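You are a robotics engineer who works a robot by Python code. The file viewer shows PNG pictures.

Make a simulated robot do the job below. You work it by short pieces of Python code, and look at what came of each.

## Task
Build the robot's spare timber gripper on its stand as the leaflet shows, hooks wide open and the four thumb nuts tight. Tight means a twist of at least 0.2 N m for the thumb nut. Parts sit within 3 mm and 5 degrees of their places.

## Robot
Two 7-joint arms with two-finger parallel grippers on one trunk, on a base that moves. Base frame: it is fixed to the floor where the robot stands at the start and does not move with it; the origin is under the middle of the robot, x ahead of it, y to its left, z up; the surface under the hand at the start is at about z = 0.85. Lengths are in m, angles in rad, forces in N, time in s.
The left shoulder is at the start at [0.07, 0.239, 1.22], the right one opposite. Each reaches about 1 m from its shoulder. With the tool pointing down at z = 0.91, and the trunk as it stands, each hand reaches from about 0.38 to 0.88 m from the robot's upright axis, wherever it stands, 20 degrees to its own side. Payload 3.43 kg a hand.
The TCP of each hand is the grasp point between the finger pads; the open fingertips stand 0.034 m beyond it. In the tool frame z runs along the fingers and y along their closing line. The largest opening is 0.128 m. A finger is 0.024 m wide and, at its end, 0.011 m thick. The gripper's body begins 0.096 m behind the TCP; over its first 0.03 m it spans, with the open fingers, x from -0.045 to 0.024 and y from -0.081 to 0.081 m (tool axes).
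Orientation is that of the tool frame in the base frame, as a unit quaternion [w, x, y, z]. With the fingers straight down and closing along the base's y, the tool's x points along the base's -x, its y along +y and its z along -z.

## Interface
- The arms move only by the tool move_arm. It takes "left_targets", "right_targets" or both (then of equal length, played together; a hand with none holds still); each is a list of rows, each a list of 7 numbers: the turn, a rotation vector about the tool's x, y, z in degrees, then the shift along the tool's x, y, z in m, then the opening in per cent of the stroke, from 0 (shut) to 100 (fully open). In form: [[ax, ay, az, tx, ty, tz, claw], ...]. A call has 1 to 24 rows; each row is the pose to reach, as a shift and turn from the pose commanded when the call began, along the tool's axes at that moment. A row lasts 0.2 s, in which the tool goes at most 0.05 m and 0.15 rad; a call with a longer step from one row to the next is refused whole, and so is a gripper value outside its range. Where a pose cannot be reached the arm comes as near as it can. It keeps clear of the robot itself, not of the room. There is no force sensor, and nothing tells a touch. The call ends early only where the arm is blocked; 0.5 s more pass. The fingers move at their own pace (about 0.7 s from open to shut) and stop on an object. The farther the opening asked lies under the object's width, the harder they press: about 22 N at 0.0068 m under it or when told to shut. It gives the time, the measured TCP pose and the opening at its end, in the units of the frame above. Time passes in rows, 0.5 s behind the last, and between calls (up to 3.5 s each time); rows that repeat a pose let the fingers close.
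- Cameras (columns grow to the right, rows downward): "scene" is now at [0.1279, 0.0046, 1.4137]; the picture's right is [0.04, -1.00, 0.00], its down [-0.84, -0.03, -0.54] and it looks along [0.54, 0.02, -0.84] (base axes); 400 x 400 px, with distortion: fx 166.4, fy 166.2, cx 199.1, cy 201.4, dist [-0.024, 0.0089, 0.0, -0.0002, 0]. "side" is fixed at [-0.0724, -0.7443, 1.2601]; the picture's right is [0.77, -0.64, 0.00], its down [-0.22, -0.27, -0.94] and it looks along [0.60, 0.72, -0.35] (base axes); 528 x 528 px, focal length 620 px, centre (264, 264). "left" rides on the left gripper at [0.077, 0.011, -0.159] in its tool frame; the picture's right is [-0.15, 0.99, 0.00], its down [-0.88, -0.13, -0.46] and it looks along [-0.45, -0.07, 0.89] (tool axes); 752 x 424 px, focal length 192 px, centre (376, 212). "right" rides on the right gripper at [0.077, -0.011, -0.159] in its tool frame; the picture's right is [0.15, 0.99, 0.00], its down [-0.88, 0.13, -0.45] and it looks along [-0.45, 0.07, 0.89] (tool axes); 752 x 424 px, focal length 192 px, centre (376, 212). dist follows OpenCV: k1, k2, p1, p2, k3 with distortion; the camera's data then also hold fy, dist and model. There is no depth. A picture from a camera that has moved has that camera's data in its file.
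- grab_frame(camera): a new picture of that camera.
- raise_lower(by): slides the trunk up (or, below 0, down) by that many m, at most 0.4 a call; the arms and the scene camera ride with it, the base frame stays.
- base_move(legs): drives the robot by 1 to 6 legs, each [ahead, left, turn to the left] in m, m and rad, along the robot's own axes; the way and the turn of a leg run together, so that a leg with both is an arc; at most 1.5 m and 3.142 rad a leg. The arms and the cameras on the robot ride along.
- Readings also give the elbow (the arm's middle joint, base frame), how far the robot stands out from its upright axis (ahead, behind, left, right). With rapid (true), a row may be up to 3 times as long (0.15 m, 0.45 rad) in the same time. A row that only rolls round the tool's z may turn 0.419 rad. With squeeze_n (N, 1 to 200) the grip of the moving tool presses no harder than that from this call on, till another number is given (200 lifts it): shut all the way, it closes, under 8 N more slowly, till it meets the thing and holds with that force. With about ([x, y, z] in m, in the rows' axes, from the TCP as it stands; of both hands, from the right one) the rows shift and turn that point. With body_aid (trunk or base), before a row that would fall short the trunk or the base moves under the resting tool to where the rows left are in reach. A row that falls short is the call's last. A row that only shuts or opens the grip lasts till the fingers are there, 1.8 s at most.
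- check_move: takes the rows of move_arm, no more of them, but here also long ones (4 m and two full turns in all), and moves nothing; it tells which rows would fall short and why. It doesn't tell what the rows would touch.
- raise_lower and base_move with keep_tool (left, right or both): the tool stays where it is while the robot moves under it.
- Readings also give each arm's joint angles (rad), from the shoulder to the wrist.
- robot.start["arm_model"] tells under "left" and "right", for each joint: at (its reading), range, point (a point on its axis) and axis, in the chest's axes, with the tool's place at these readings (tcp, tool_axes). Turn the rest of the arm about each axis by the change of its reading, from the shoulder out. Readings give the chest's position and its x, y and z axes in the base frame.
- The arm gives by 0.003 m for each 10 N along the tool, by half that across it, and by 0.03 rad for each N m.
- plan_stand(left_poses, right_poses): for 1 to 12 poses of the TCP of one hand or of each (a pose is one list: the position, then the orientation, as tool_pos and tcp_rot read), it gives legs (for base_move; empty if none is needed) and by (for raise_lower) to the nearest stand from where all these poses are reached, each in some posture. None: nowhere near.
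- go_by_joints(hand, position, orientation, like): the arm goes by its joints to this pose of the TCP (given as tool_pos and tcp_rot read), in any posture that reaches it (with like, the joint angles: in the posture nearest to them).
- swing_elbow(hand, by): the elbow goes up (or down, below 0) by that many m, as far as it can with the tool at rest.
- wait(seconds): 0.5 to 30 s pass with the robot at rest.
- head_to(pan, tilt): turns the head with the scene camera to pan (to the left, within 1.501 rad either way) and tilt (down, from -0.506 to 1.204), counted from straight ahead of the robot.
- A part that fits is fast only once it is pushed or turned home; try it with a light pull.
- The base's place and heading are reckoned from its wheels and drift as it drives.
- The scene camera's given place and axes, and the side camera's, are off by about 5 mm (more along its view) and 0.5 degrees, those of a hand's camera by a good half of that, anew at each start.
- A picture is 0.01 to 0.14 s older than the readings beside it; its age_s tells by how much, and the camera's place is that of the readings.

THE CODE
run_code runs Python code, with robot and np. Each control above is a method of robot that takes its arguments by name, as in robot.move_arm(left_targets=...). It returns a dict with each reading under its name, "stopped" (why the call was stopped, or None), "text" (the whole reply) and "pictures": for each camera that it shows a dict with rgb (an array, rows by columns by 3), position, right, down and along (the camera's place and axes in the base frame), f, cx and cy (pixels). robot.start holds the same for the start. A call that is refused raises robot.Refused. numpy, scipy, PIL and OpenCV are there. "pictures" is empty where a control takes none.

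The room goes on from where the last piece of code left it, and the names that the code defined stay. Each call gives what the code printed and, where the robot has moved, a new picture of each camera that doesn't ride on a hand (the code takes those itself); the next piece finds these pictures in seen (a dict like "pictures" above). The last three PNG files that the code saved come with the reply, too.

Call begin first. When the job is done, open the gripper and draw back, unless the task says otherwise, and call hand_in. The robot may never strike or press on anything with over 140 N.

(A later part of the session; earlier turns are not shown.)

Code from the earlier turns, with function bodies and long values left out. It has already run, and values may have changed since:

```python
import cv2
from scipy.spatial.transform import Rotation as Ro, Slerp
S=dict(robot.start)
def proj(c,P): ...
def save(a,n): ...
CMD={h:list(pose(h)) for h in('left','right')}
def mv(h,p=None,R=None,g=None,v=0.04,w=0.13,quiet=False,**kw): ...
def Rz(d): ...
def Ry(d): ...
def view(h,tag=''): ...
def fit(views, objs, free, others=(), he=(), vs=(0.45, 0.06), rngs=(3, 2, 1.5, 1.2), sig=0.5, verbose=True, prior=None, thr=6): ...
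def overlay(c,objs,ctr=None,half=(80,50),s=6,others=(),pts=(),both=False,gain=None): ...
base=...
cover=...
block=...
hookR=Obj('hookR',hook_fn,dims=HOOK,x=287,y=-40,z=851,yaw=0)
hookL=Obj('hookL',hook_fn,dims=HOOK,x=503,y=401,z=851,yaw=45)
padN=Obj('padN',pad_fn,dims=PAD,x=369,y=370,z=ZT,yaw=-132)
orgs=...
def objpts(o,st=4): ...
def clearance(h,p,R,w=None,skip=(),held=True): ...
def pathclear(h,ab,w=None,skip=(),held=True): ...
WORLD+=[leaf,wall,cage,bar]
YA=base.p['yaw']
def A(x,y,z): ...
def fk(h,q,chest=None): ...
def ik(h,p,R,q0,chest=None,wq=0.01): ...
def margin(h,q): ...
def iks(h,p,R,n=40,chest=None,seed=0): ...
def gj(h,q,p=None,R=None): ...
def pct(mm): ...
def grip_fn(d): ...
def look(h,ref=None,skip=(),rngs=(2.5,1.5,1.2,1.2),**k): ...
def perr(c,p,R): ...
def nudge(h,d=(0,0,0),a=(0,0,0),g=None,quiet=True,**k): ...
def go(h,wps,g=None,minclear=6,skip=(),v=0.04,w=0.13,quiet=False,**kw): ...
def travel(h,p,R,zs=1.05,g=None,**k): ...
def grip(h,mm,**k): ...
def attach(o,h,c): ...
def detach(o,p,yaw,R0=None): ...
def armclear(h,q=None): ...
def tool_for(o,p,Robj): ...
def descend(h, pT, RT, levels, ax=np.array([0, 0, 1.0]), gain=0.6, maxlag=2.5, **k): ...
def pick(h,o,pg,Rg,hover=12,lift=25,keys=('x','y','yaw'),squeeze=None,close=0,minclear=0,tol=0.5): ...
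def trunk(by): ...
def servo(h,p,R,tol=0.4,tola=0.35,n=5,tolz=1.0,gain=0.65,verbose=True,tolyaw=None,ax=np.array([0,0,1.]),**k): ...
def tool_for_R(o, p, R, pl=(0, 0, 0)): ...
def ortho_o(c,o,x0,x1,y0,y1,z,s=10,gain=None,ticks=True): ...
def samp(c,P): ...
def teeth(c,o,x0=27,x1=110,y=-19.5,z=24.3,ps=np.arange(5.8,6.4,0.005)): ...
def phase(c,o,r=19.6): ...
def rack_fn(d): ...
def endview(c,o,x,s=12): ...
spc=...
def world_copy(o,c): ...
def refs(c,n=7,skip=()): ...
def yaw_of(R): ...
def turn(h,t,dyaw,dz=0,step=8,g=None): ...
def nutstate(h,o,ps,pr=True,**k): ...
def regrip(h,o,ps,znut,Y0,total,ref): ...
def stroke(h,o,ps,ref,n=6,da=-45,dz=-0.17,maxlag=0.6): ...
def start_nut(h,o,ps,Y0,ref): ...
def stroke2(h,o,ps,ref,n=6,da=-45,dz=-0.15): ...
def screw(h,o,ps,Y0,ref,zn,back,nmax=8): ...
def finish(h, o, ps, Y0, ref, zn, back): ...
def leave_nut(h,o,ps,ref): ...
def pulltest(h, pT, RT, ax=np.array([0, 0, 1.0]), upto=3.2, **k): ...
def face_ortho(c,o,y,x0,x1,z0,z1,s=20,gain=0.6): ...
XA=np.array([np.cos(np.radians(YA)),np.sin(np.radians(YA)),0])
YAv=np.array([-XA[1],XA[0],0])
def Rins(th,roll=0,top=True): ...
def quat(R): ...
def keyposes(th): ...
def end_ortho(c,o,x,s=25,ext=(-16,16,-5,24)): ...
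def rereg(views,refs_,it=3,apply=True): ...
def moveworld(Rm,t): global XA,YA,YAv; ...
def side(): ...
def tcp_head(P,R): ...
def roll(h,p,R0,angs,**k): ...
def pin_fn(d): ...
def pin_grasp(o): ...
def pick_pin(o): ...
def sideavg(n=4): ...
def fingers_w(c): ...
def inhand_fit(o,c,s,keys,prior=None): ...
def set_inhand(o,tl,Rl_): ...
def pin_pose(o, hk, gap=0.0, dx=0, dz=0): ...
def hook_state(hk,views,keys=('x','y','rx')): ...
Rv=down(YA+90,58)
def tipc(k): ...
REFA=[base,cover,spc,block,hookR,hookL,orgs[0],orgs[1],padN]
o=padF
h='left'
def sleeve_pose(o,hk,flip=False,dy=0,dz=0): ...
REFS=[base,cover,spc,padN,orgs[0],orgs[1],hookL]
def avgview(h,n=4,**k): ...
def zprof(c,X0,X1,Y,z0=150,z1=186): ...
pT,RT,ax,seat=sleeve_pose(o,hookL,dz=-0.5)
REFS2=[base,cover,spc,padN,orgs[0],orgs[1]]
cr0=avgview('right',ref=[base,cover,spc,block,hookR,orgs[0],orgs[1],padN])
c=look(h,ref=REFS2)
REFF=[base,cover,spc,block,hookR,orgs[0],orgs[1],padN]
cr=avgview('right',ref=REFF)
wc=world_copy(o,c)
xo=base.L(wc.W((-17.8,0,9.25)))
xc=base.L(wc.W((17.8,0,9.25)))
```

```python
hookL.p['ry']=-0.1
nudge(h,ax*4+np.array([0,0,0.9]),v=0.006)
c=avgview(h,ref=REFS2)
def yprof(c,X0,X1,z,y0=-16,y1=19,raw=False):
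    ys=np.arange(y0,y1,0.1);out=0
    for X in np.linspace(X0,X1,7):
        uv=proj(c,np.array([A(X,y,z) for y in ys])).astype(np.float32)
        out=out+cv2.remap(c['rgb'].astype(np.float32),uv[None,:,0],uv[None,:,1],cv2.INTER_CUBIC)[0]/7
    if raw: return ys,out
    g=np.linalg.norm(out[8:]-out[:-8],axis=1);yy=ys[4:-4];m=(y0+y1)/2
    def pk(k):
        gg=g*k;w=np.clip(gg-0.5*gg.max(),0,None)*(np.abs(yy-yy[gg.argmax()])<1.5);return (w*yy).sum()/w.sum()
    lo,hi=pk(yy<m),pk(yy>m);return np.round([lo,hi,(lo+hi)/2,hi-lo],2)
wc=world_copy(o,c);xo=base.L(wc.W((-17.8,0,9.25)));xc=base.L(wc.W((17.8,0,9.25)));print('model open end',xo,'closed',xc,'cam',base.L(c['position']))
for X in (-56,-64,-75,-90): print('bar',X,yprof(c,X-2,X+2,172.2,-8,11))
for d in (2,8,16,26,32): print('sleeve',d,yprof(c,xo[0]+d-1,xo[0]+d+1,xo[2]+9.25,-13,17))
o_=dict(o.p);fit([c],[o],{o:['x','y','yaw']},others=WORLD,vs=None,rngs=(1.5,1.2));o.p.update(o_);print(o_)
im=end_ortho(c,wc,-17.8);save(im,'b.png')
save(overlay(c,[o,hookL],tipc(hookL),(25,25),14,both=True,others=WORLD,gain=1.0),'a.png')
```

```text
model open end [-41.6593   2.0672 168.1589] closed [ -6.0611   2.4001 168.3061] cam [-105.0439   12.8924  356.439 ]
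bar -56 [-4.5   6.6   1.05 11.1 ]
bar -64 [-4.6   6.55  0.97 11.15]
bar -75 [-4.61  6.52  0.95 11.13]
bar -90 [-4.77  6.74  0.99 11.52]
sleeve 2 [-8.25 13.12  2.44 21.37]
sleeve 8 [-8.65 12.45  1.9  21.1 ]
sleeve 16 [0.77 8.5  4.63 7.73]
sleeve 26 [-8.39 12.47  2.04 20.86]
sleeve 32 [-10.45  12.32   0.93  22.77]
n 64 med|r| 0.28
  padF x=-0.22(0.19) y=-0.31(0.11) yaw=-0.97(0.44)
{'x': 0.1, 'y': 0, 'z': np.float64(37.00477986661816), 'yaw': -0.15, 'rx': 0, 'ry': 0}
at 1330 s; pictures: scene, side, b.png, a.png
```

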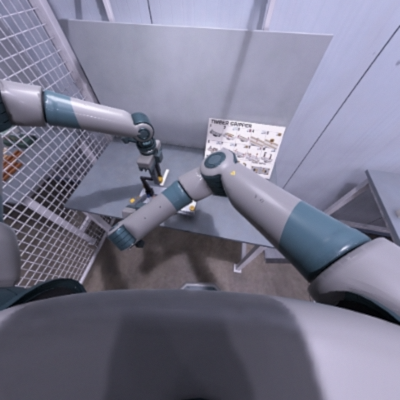

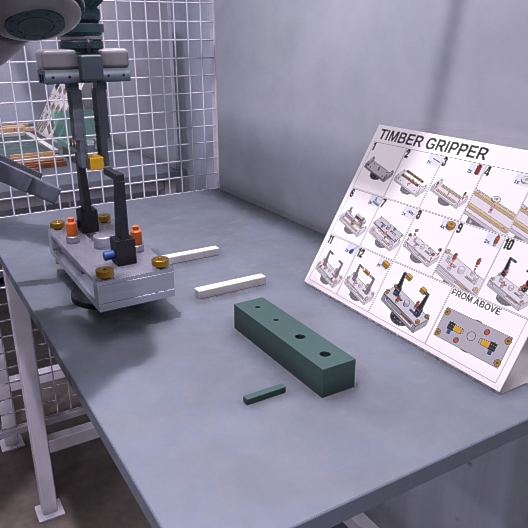

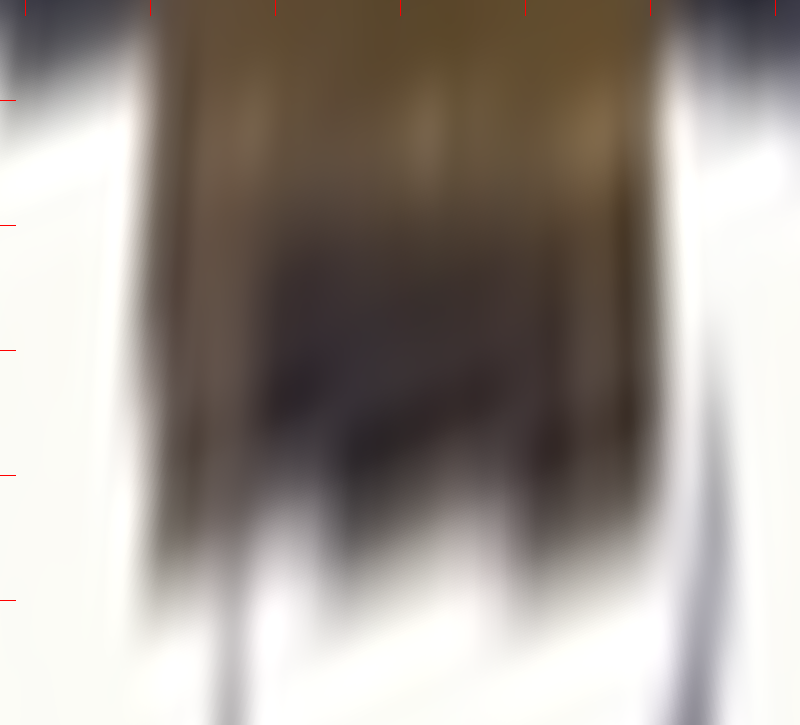

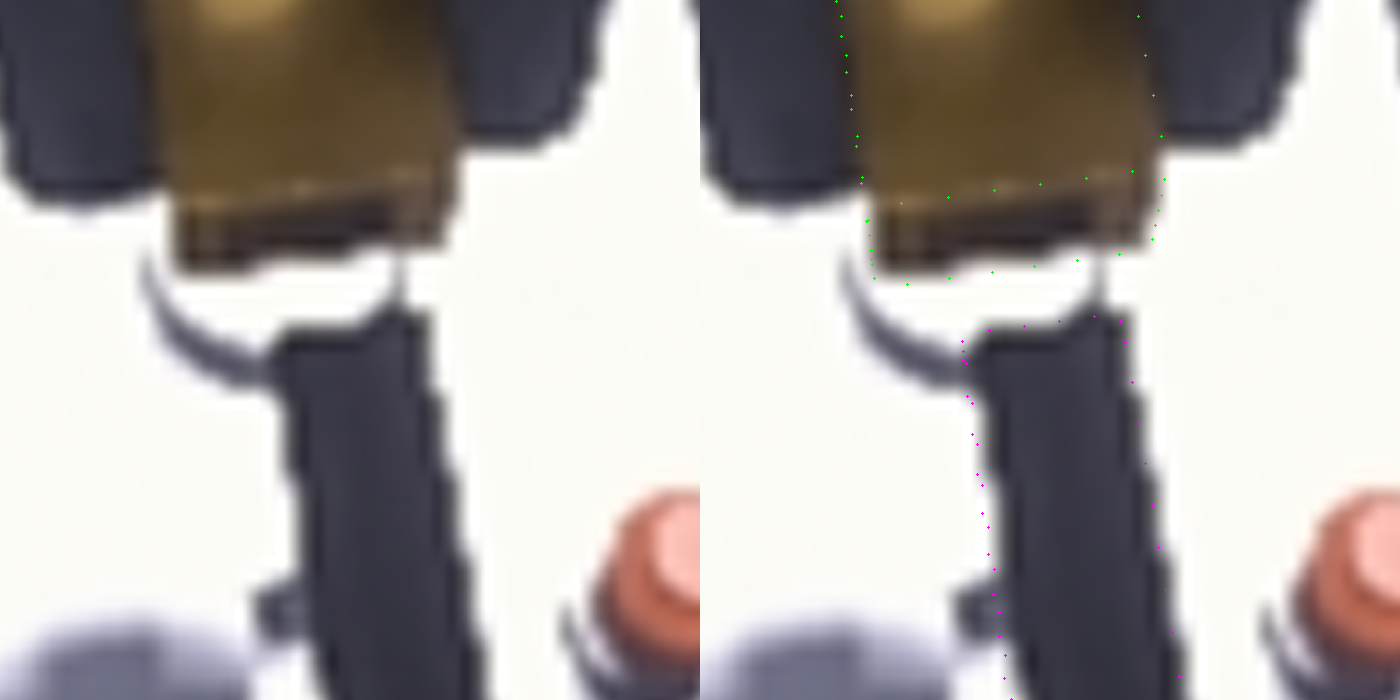

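```python
def sleeve_target(o,X,Y,Z,yaw):
    Rs=Rz(yaw);p=A(X,Y,Z)-Rs@np.array([0,0,o.d['H']/2])/1000
    return (*tool_for(o,p,Rs),p)
pT,RT,seat=sleeve_target(o,-63.5,0.95,167.6,YA);ax=XA.copy()
def fine(h,p,R,tol=0.3,n=8,**k):
    for i in range(n):
        c=look(h,**k);e,a=perr(c,p,R);ez=e@ax;lat=e-ez*ax
        print('  fine',np.round([ez,lat@YAv,lat[2]],2),np.round(a,2))
        if abs(lat@YAv)<tol and abs(lat[2])<tol and abs(ez)<1: break
        nudge(h,lat*(0.5 if np.linalg.norm(lat)<1.2 else 0.8)+ax*ez*0.7*(abs(ez)>0.8),a*0.5*(np.abs(a)>0.3))
    return c
c=fine(h,pT+0.033*ax,RT,ref=REFS2)
def step(lv,gain=0.5):
    c,lag=descend(h,pT,RT,[lv],ax=ax,ref=REFS2,maxlag=9,gain=gain)
    cr=look('right',ref=REFF);sx=-1 if ax@XA>0 else 1
    print('     bar',zprof(cr,sx*86,sx*82,1.)[1] if False else zprof(cr,sx*78,sx*70,1.),'cmd-meas',np.round((CMD[h][0]-np.array(S[h+'_tool_pos']))*1000,1))
    return c,cr,lag
for lv in (31,29.5,28):
    c,cr,lag=step(lv)
wc=world_copy(o,c)
save(overlay(c,[o,hookL],tipc(hookL),(25,25),14,both=True,others=WORLD,gain=1.0),'a.png')
save(overlay(cr,[wc,hookL],tipc(hookL),(45,30),9,both=True,others=WORLD+[fingers_w(c)],gain=0.7),'b.png')
```

```text
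fine [-6.53 -1.13 -0.64] [ 0.28  0.28 -0.54]
  fine [-1.09  0.    1.16] [ 0.31  0.25 -0.58]
  fine [-0.35  0.24 -0.29] [-0.06  0.12 -0.11]
  aim 31.0 at 30.34 lag -0.66 lat [ 1.07 -0.18  0.22] ang [-0.07  0.26 -0.01] w 0.0211
     bar [163.99 172.54 168.27   8.55] cmd-meas [ 1.5 -0.8 -1.5]
  aim 29.5 at 30.16 lag 0.66 lat [ 1.18 -0.19  0.02] ang [-0.11  0.27 -0.03] w 0.0211
     bar [164.07 172.61 168.34   8.54] cmd-meas [ 2.2 -0.3 -1.4]
  aim 28.0 at 28.62 lag 0.62 lat [-0.28  0.05 -0.5 ] ang [-0.14  0.13 -0.05] w 0.0211
     bar [164.5  172.91 168.71   8.41] cmd-meas [ 0.9 -0.7 -1. ]
at 1333 s; pictures: scene, side, a.png, b.png
```

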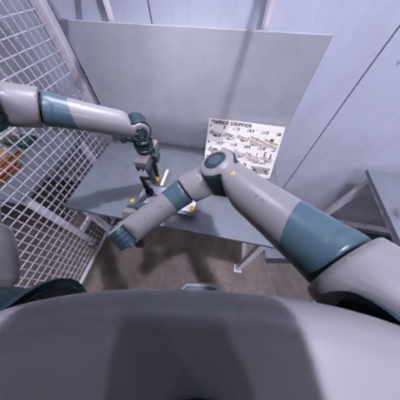

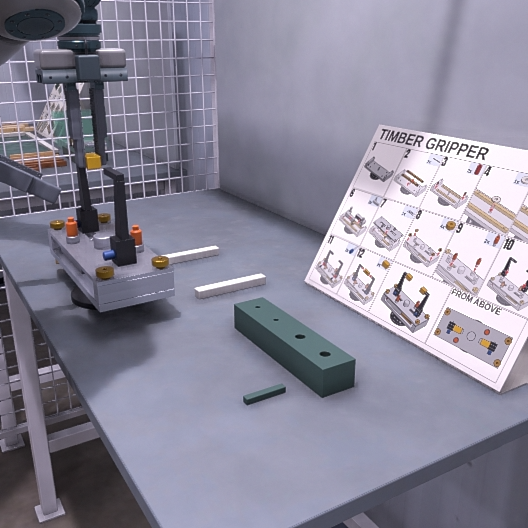

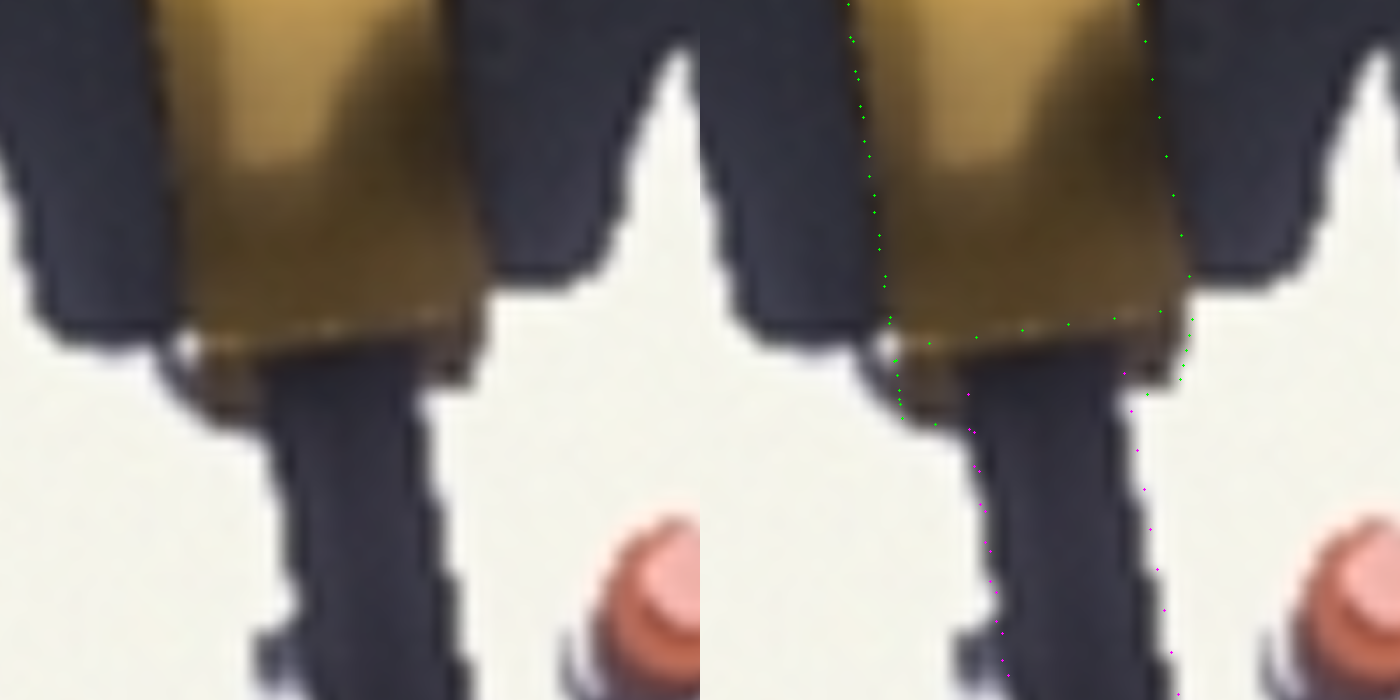

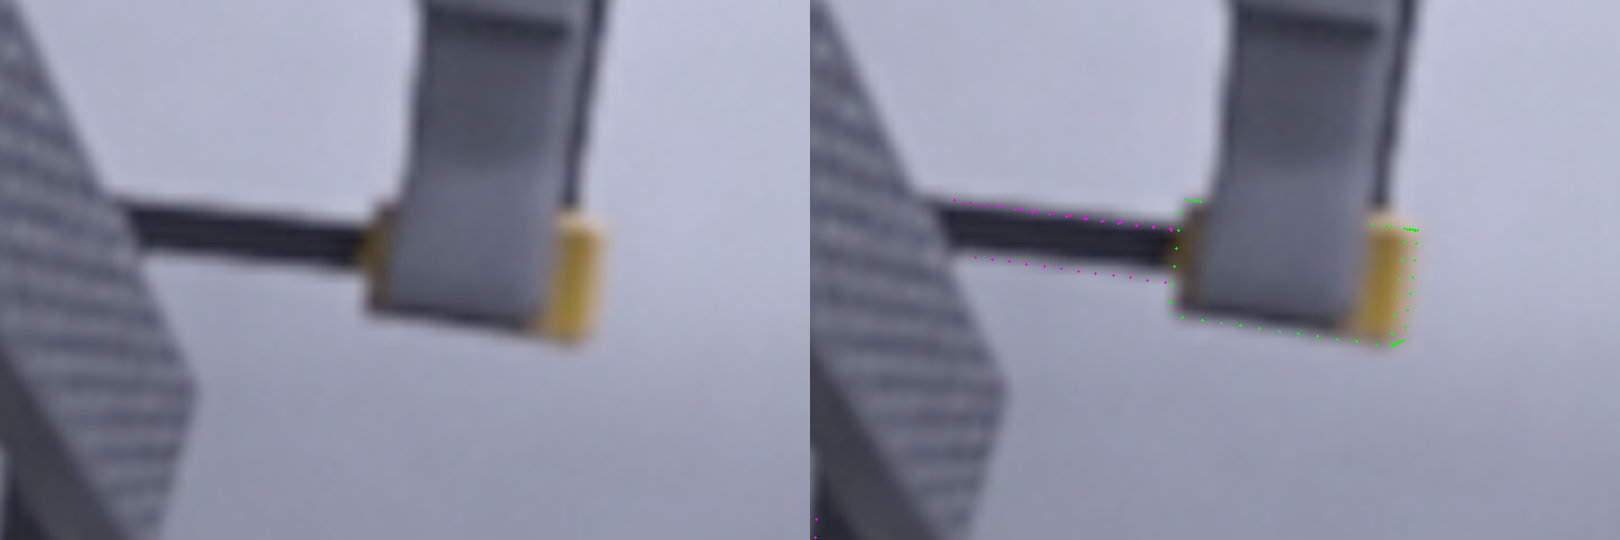

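```python
def rehearse(pT,RT,ax,l0=44,l1=34,n=4,off=None,Rc=None,tol=0.2):
    # same move every time: to level l0, then steadily to l1; learn the command offset
    off=np.zeros(3) if off is None else off.copy();Rc=RT.copy() if Rc is None else Rc.copy()
    for i in range(n):
        mv(h,pT+(off+ax*l0)/1000,Rc,v=0.006,quiet=True)
        mv(h,pT+(off+ax*l1)/1000,Rc,v=0.002,quiet=True)
        c=look(h,ref=REFS2);e,a=perr(c,pT+ax*l1/1000,RT)
        print('  run',i,'err along,Y,Z',np.round([e@ax,e@YAv,e[2]],2),np.round(a,2))
        if abs(e@YAv)<tol and abs(e[2])<tol and abs(e@ax)<0.8: break
        off+=e*0.9;Rc=Ro.from_rotvec(np.radians(a*0.7*(np.abs(a)>0.2))).as_matrix()@Rc
    return off,Rc,c
off0=(CMD[h][0]-np.array(S[h+'_tool_pos']))*1000
nudge(h,ax*14,v=0.006)
c=avgview(h,ref=REFS2)
for X in (-56,-64,-75,-90): print('bar',X,yprof(c,X-2,X+2,172.2,-8,11))
off,Rc,c=rehearse(pT,RT,ax,l0=46,l1=36,n=5,off=np.array([0,0,-1.]))
cr=avgview('right',ref=REFF);wc=world_copy(o,c)
xo=base.L(wc.W((-17.8,0,9.25)));xc=base.L(wc.W((17.8,0,9.25)));print('model open end',xo,'closed',xc)
print('bar',zprof(cr,-60,-54,1.),zprof(cr,-78,-70,1.))
print('sleeve open',zprof(cr,xo[0]+1.5,xo[0]+3.5,-9),'closed',zprof(cr,xc[0]-3.5,xc[0]-1.5,-9))
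for X in (-56,-64,-75): print('bar',X,yprof(c,X-2,X+2,172.2,-8,11))
save(overlay(cr,[wc,hookL],tipc(hookL),(30,20),13,both=True,others=WORLD+[fingers_w(c)],gain=0.7),'b.png')
save(overlay(cr,[padN],padN.W((0,0,9)),(20,20),16,both=True,others=WORLD,gain=0.8),'a.png')
```

```text
bar -56 [-4.12  6.91  1.39 11.04]
bar -64 [-4.17  6.88  1.36 11.05]
bar -75 [-4.29  6.83  1.27 11.12]
bar -90 [-4.54  9.48  2.47 14.02]
  run 0 err along,Y,Z [-0.44  0.42  0.05] [-0.09  0.15 -0.05]
  run 1 err along,Y,Z [ 0.46 -0.59  0.28] [-0.01  0.09 -0.09]
  run 2 err along,Y,Z [-0.97  0.98 -0.54] [-0.1   0.19 -0.02]
  run 3 err along,Y,Z [0.26 0.44 0.43] [-0.13  0.07 -0.06]
  run 4 err along,Y,Z [-0.1  -0.55  0.21] [-0.08  0.16 -0.05]
model open end [-45.2529   1.5557 167.4161] closed [ -9.653    1.586  167.3489]
bar [163.79 172.17 167.98   8.38] [163.77 172.3  168.03   8.53]
sleeve open [158.62 177.09 167.85  18.46] closed [158.06 176.4  167.23  18.34]
bar -56 [-3.96  7.52  1.78 11.48]
bar -64 [-3.94  7.09  1.57 11.03]
bar -75 [-4.08  7.17  1.55 11.25]
at 1344 s; pictures: scene, side, b.png, a.png
```

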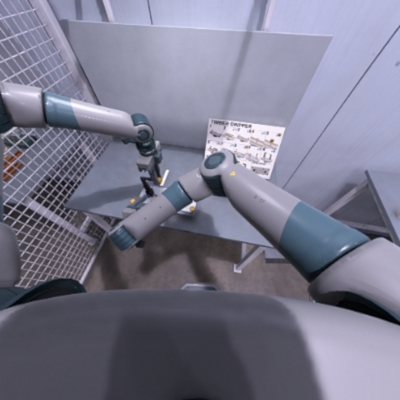

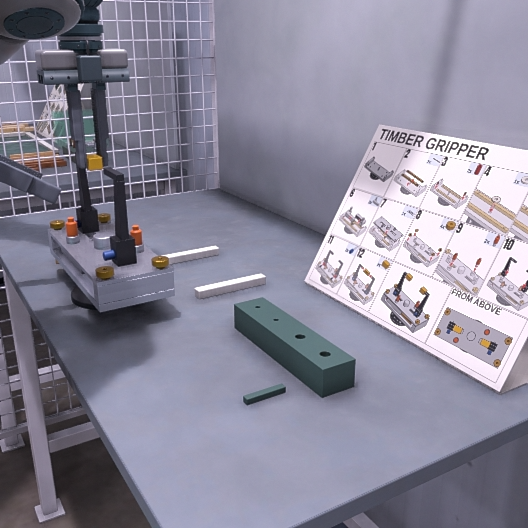

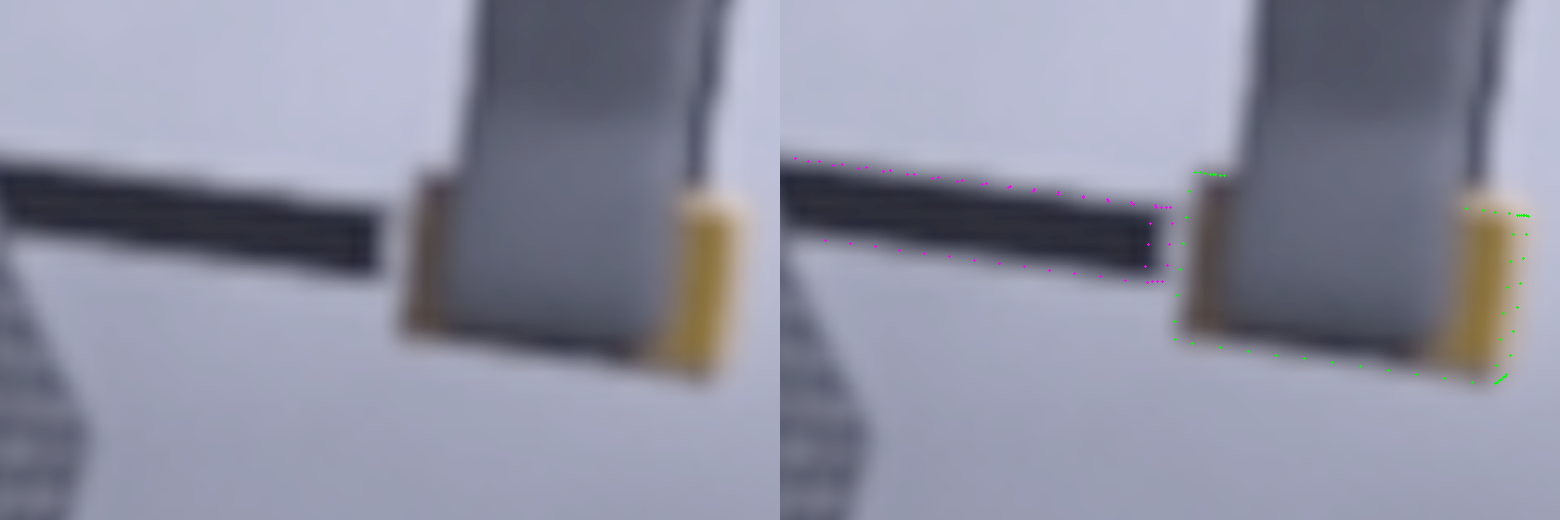

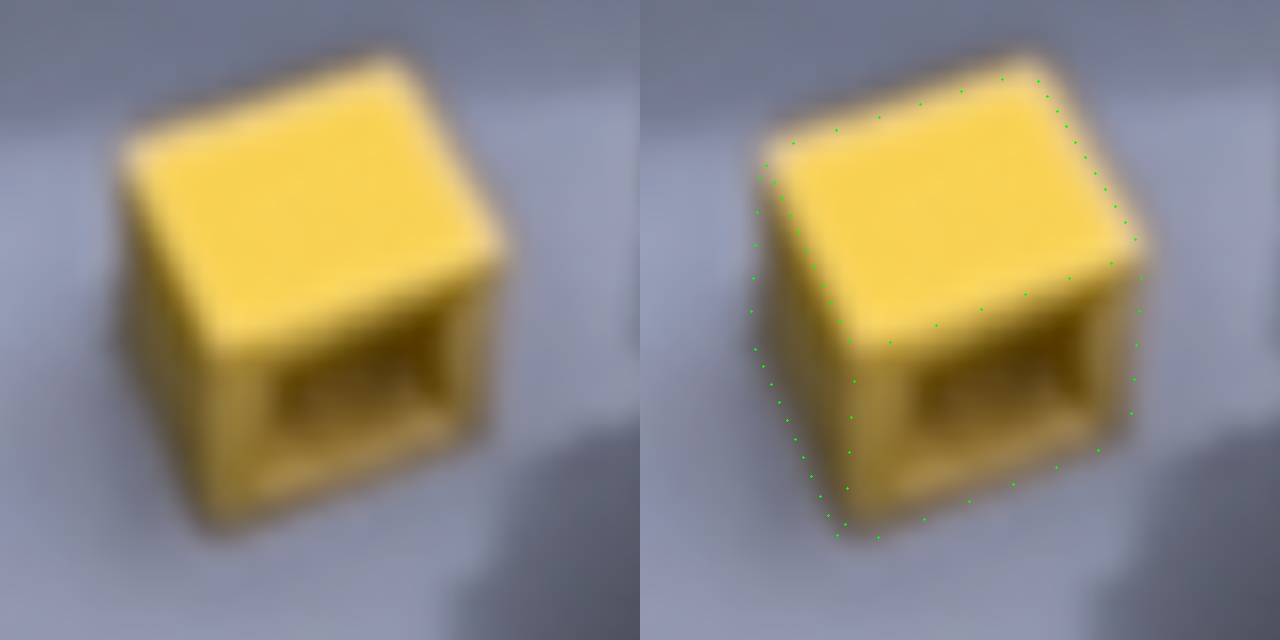

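```python
go('right',[(A(-5,-108,195),Rv)],g=100,minclear=25)
def track(hk,c=None,n=2,show=False):
    c=c or look(h,ref=REFS2);cr=avgview('right',n,ref=REFF);wc=world_copy(o,c)
    fit([c,cr],[hk],{hk:['x','y','z','yaw','rx','ry']},others=WORLD+[wc,fingers_w(c)],vs=None,rngs=(3,2,1.5,1.2),verbose=False,prior=dict(z=0.5,yaw=1,rx=1))
    oe=hk.L(wc.W((-17.8*SG,0,9.25)));ce=hk.L(wc.W((17.8*SG,0,9.25)));zc=hk.d['H']-hk.d['tt']/2
    print('   hook foot',np.round(base.L(hk.W((0,0,15))),2),'tip',np.round(base.L(tipc(hk)),2),'tilt %.2f'%hk.p['ry'],'| overlap %.2f  open dy,dz %.2f %.2f  closed %.2f %.2f'%(hk.d['t1']-oe[0],oe[1],oe[2]-zc,ce[1],ce[2]-zc))
    if show:
        save(overlay(c,[o,hk],tipc(hk),(35,40),9,both=True,others=WORLD,gain=0.8),'a.png')
        save(overlay(cr,[wc,hk],hk.W((20,0,80)),(50,70),7,both=True,others=WORLD+[fingers_w(c)],gain=0.7),'b.png')
    return c,cr
SG=1
c,cr=track(hookL,show=True)
```

```text
clear [(67.5, 'hookL'), (67.7, 'hookR'), (81.4, 'org1')]
right at [0.2464 0.1919 1.0968] err mm [ 1.2  2.6 -0.3] deg [-0.11  0.15  0.08] w 0.1281
   hook foot [-94.75   1.97  50.89] tip [-50.88   1.57 168.34] tilt -0.37 | overlap -5.51  open dy,dz 0.04 -0.88  closed 0.03 -1.20
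at 1346 s; pictures: scene, side, a.png, b.png
```

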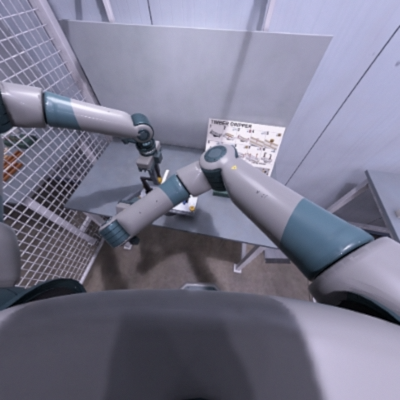

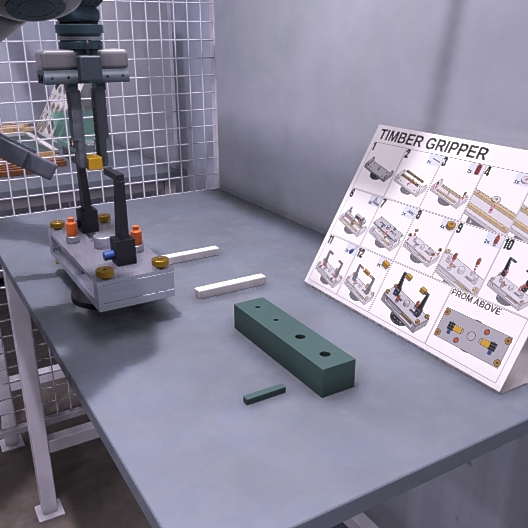

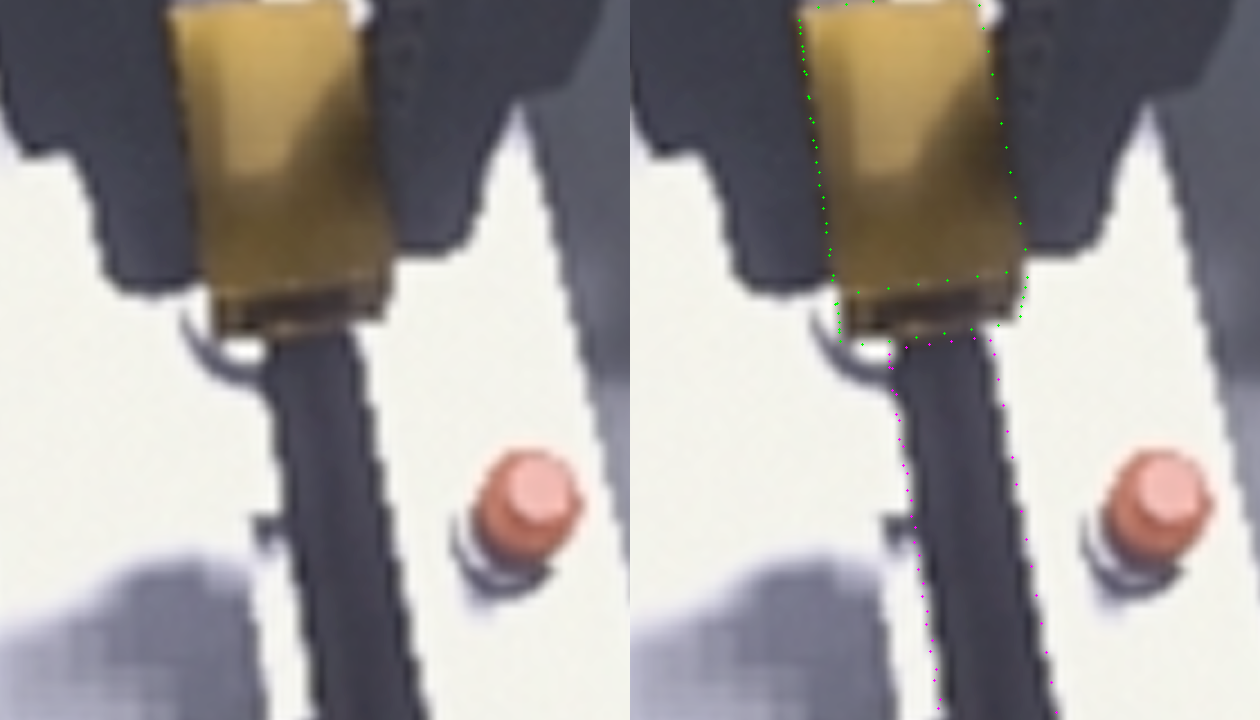

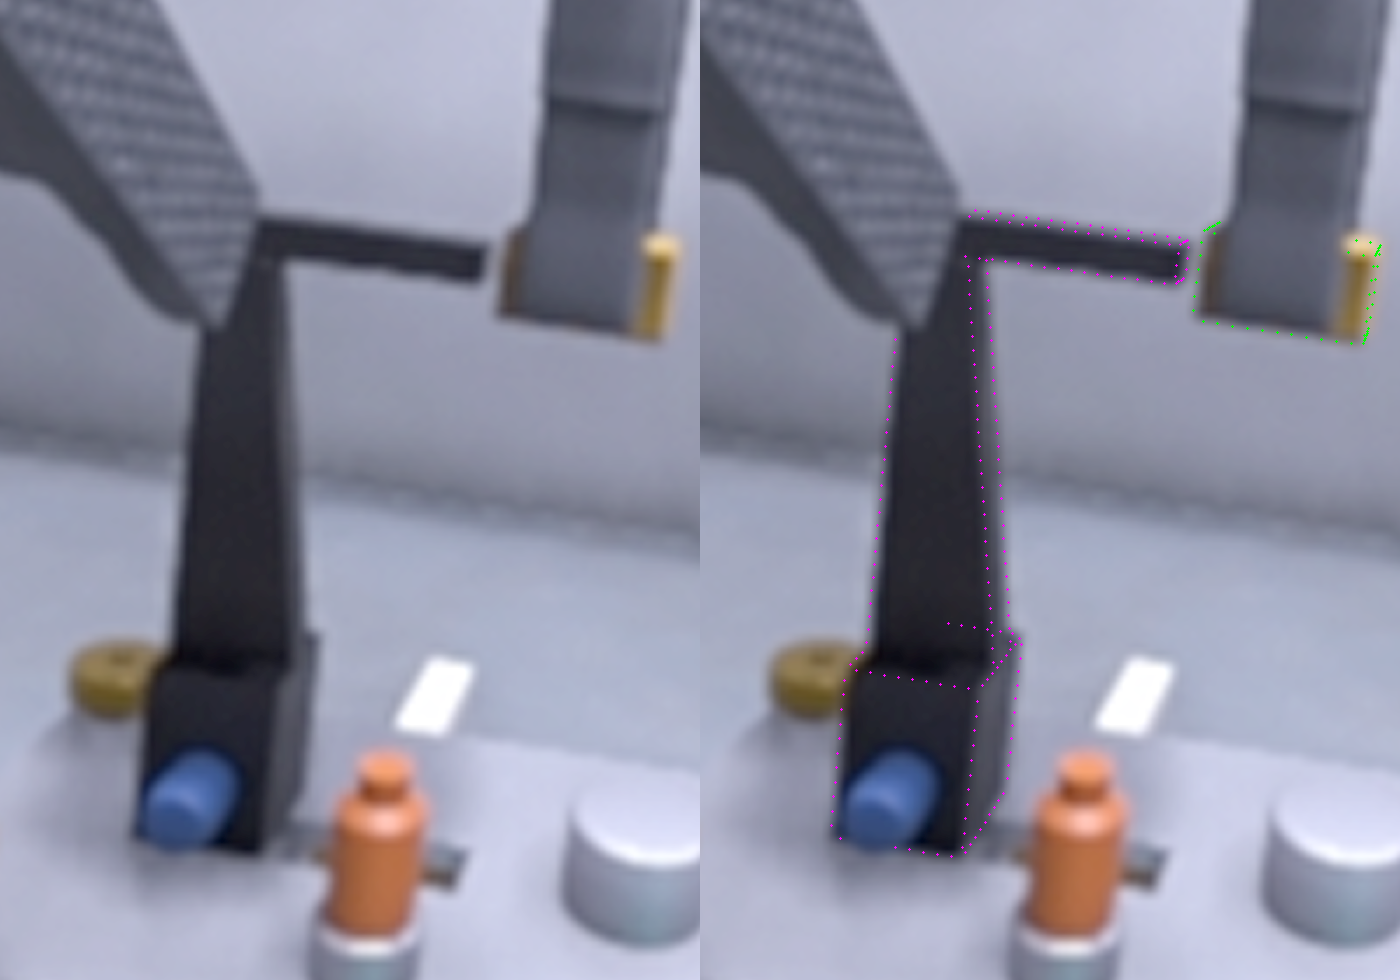

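```python
o.p['ry']=1.03;o.p['z']-=0.15
def follow(hk,c,dx,dzt=-0.3,gl=0.6,ga=0.6,dyt=0.):
    wc=world_copy(o,c);zc=hk.d['H']-hk.d['tt']/2
    oe=hk.L(wc.W((-17.8*SG,0,9.25)))
    Rs=Rz(hk.p['yaw'])@Ry(hk.p['ry'])@Rz(0 if SG>0 else 180)
    Po=hk.W((oe[0],dyt,zc+dzt));p=Po-Rs@np.array([-17.8*SG,0,9.25])/1000
    pt,Rt_=tool_for(o,p,Rs);e,a=perr(c,pt,Rt_)
    a=a*ga*(np.abs(a)>0.3)
    # rotate about the open end, then shift it
    Pe=wc.W((-17.8*SG,0,9.25));dR=Ro.from_rotvec(np.radians(a)).as_matrix()
    d=(dR@(c['TP']-Pe)-(c['TP']-Pe))*1000+(Po-Pe)*1000*gl-hk.T()[1][:,0]*dx
    nudge(h,d,a,v=0.003)
    print('cmd-meas',np.round((lambda v:np.array([v@ax,v@YAv,v[2]]))((CMD[h][0]-np.array(S[h+'_tool_pos']))*1000),1),end='')
    return track(hk)[0]
c=track(hookL)[0]
for dx in (0,2,1.5,1.5,1.5,1.5,1.5): c=follow(hookL,c,dx)
c,cr=track(hookL,show=True)
```

```text
hook foot [-94.75   1.99  50.9 ] tip [-50.88   1.58 168.35] tilt -0.37 | overlap -5.68  open dy,dz 0.03 -0.43  closed -0.00 -1.39
cmd-meas [ 0.2 -0.  -0.4]   hook foot [-94.91   1.77  50.81] tip [-51.41   1.58 168.4 ] tilt -0.56 | overlap -5.81  open dy,dz -0.00 -0.71  closed 0.03 -1.09
cmd-meas [ 0.9  0.1 -1. ]   hook foot [-94.73   1.56  50.93] tip [-50.97   1.75 168.42] tilt -0.43 | overlap -2.66  open dy,dz -0.22 -0.24  closed -0.32 -0.12
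cmd-meas [ 0.   0.  -2.6]   hook foot [-94.75   1.54  50.99] tip [-50.75   1.64 168.39] tilt -0.31 | overlap -1.93  open dy,dz 0.30 0.92  closed 0.05 1.11
cmd-meas [ 0.1  0.3 -1.6]   hook foot [-94.78   1.58  50.94] tip [-50.58   1.39 168.27] tilt -0.21 | overlap 0.07  open dy,dz 0.31 -0.15  closed 0.20 0.10
cmd-meas [-0.2  1.3 -0.8]   hook foot [-94.68   1.31  51.04] tip [-51.24   0.9  168.65] tilt -0.58 | overlap 1.11  open dy,dz 0.12 -0.20  closed 0.35 -0.45
cmd-meas [-1.6  1.2 -0.8]   hook foot [-94.69   1.41  51.08] tip [-51.46   0.83 168.77] tilt -0.68 | overlap 1.01  open dy,dz 0.10 -0.28  closed 0.32 -0.55
cmd-meas [-0.8 -0.6 -1.4]   hook foot [-94.69   1.52  51.12] tip [-52.38   1.26 169.14] tilt -1.13 | overlap 2.01  open dy,dz 0.23 -0.18  closed 0.21 -0.68
   hook foot [-94.68   1.49  51.12] tip [-52.62   1.27 169.23] tilt -1.25 | overlap 1.78  open dy,dz 0.20 -0.22  closed 0.16 -0.79
at 1350 s; pictures: scene, side, a.png, b.png
```

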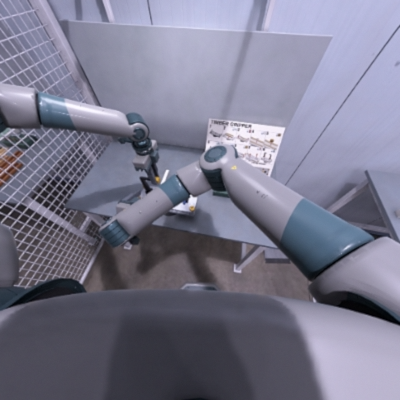

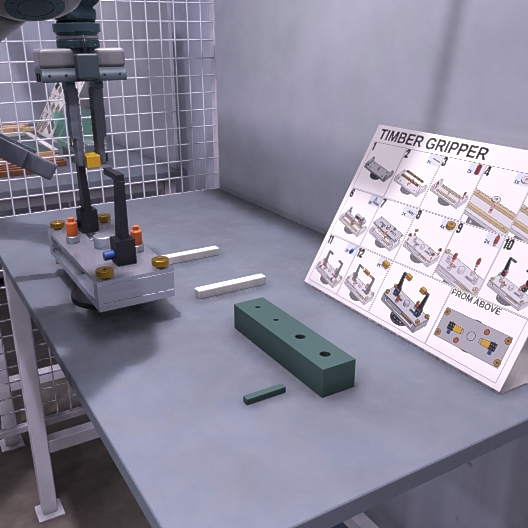

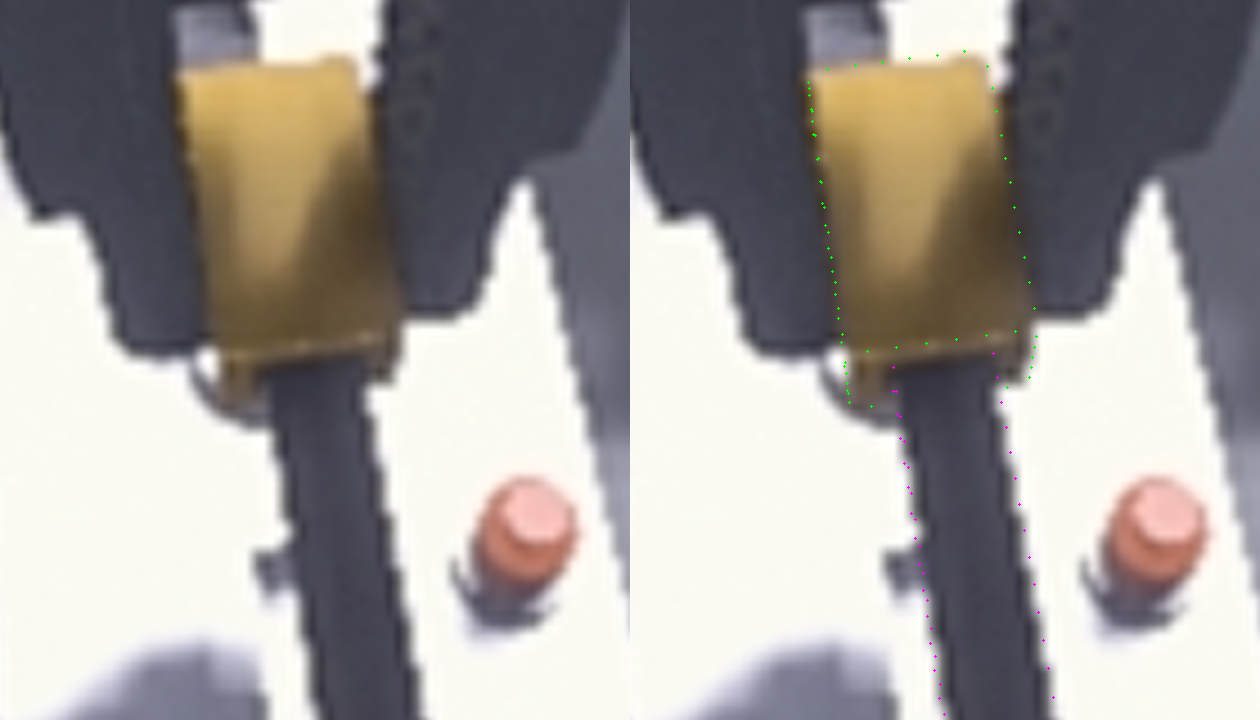

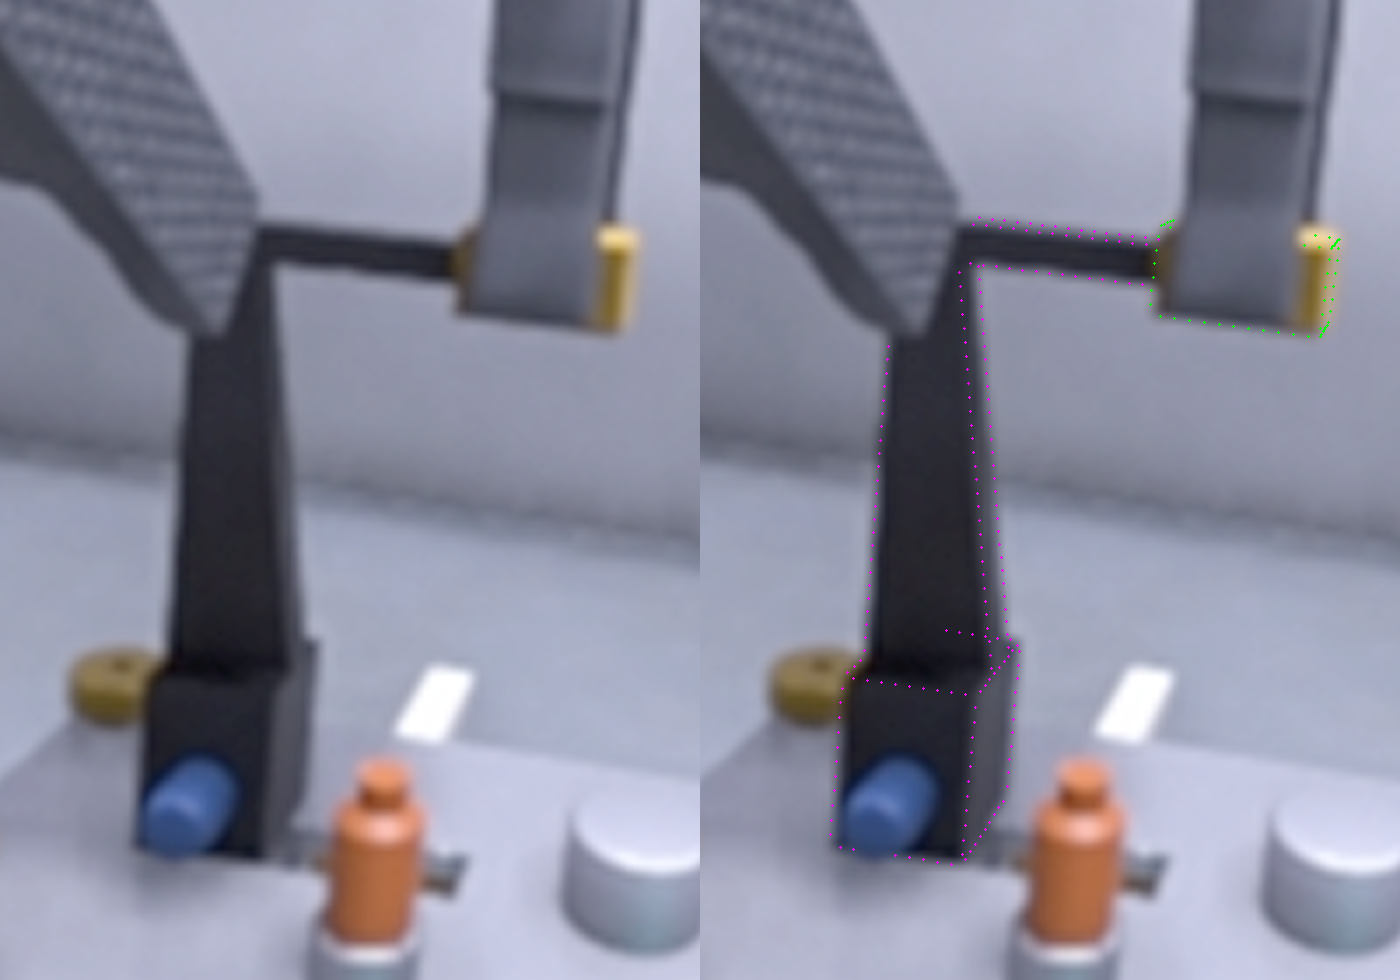

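```python
for dx in (1.5,1.5,1.5,1.5,1.5): 
    c=follow(hookL,c,dx)
    if -((CMD[h][0]-np.array(S[h+'_tool_pos']))@ax*1000)>3.0: print('lag');break
c,cr=track(hookL,show=True)
```

```text
cmd-meas [ 0.8  0.9 -2. ]   hook foot [-94.85   1.43  50.99] tip [-51.11   1.02 168.48] tilt -0.44 | overlap 5.46  open dy,dz -0.08 -0.45  closed -0.22 0.01
cmd-meas [-0.9  1.  -2.3]   hook foot [-94.65   1.52  50.95] tip [-52.26   1.27 168.94] tilt -1.09 | overlap 5.46  open dy,dz -0.13 -0.28  closed -0.29 -0.48
cmd-meas [-0.   1.3 -2. ]   hook foot [-94.6    1.45  50.99] tip [-53.29   1.07 169.36] tilt -1.62 | overlap 5.94  open dy,dz -0.09 -0.43  closed -0.21 -0.96
cmd-meas [ 1.6  0.2 -2.3]   hook foot [-94.86   1.46  50.9 ] tip [-51.32   1.34 168.47] tilt -0.53 | overlap 10.46  open dy,dz -0.35 -0.14  closed -0.63 0.33
cmd-meas [ 0.9  0.4 -2.6]   hook foot [-94.85   1.59  50.81] tip [-51.95   1.23 168.62] tilt -0.85 | overlap 10.70  open dy,dz -0.37 0.31  closed -0.35 0.35
   hook foot [-94.86   1.6   50.79] tip [-51.97   1.23 168.6 ] tilt -0.85 | overlap 10.68  open dy,dz -0.37 0.32  closed -0.35 0.35
at 1353 s; pictures: scene, side, a.png, b.png
```

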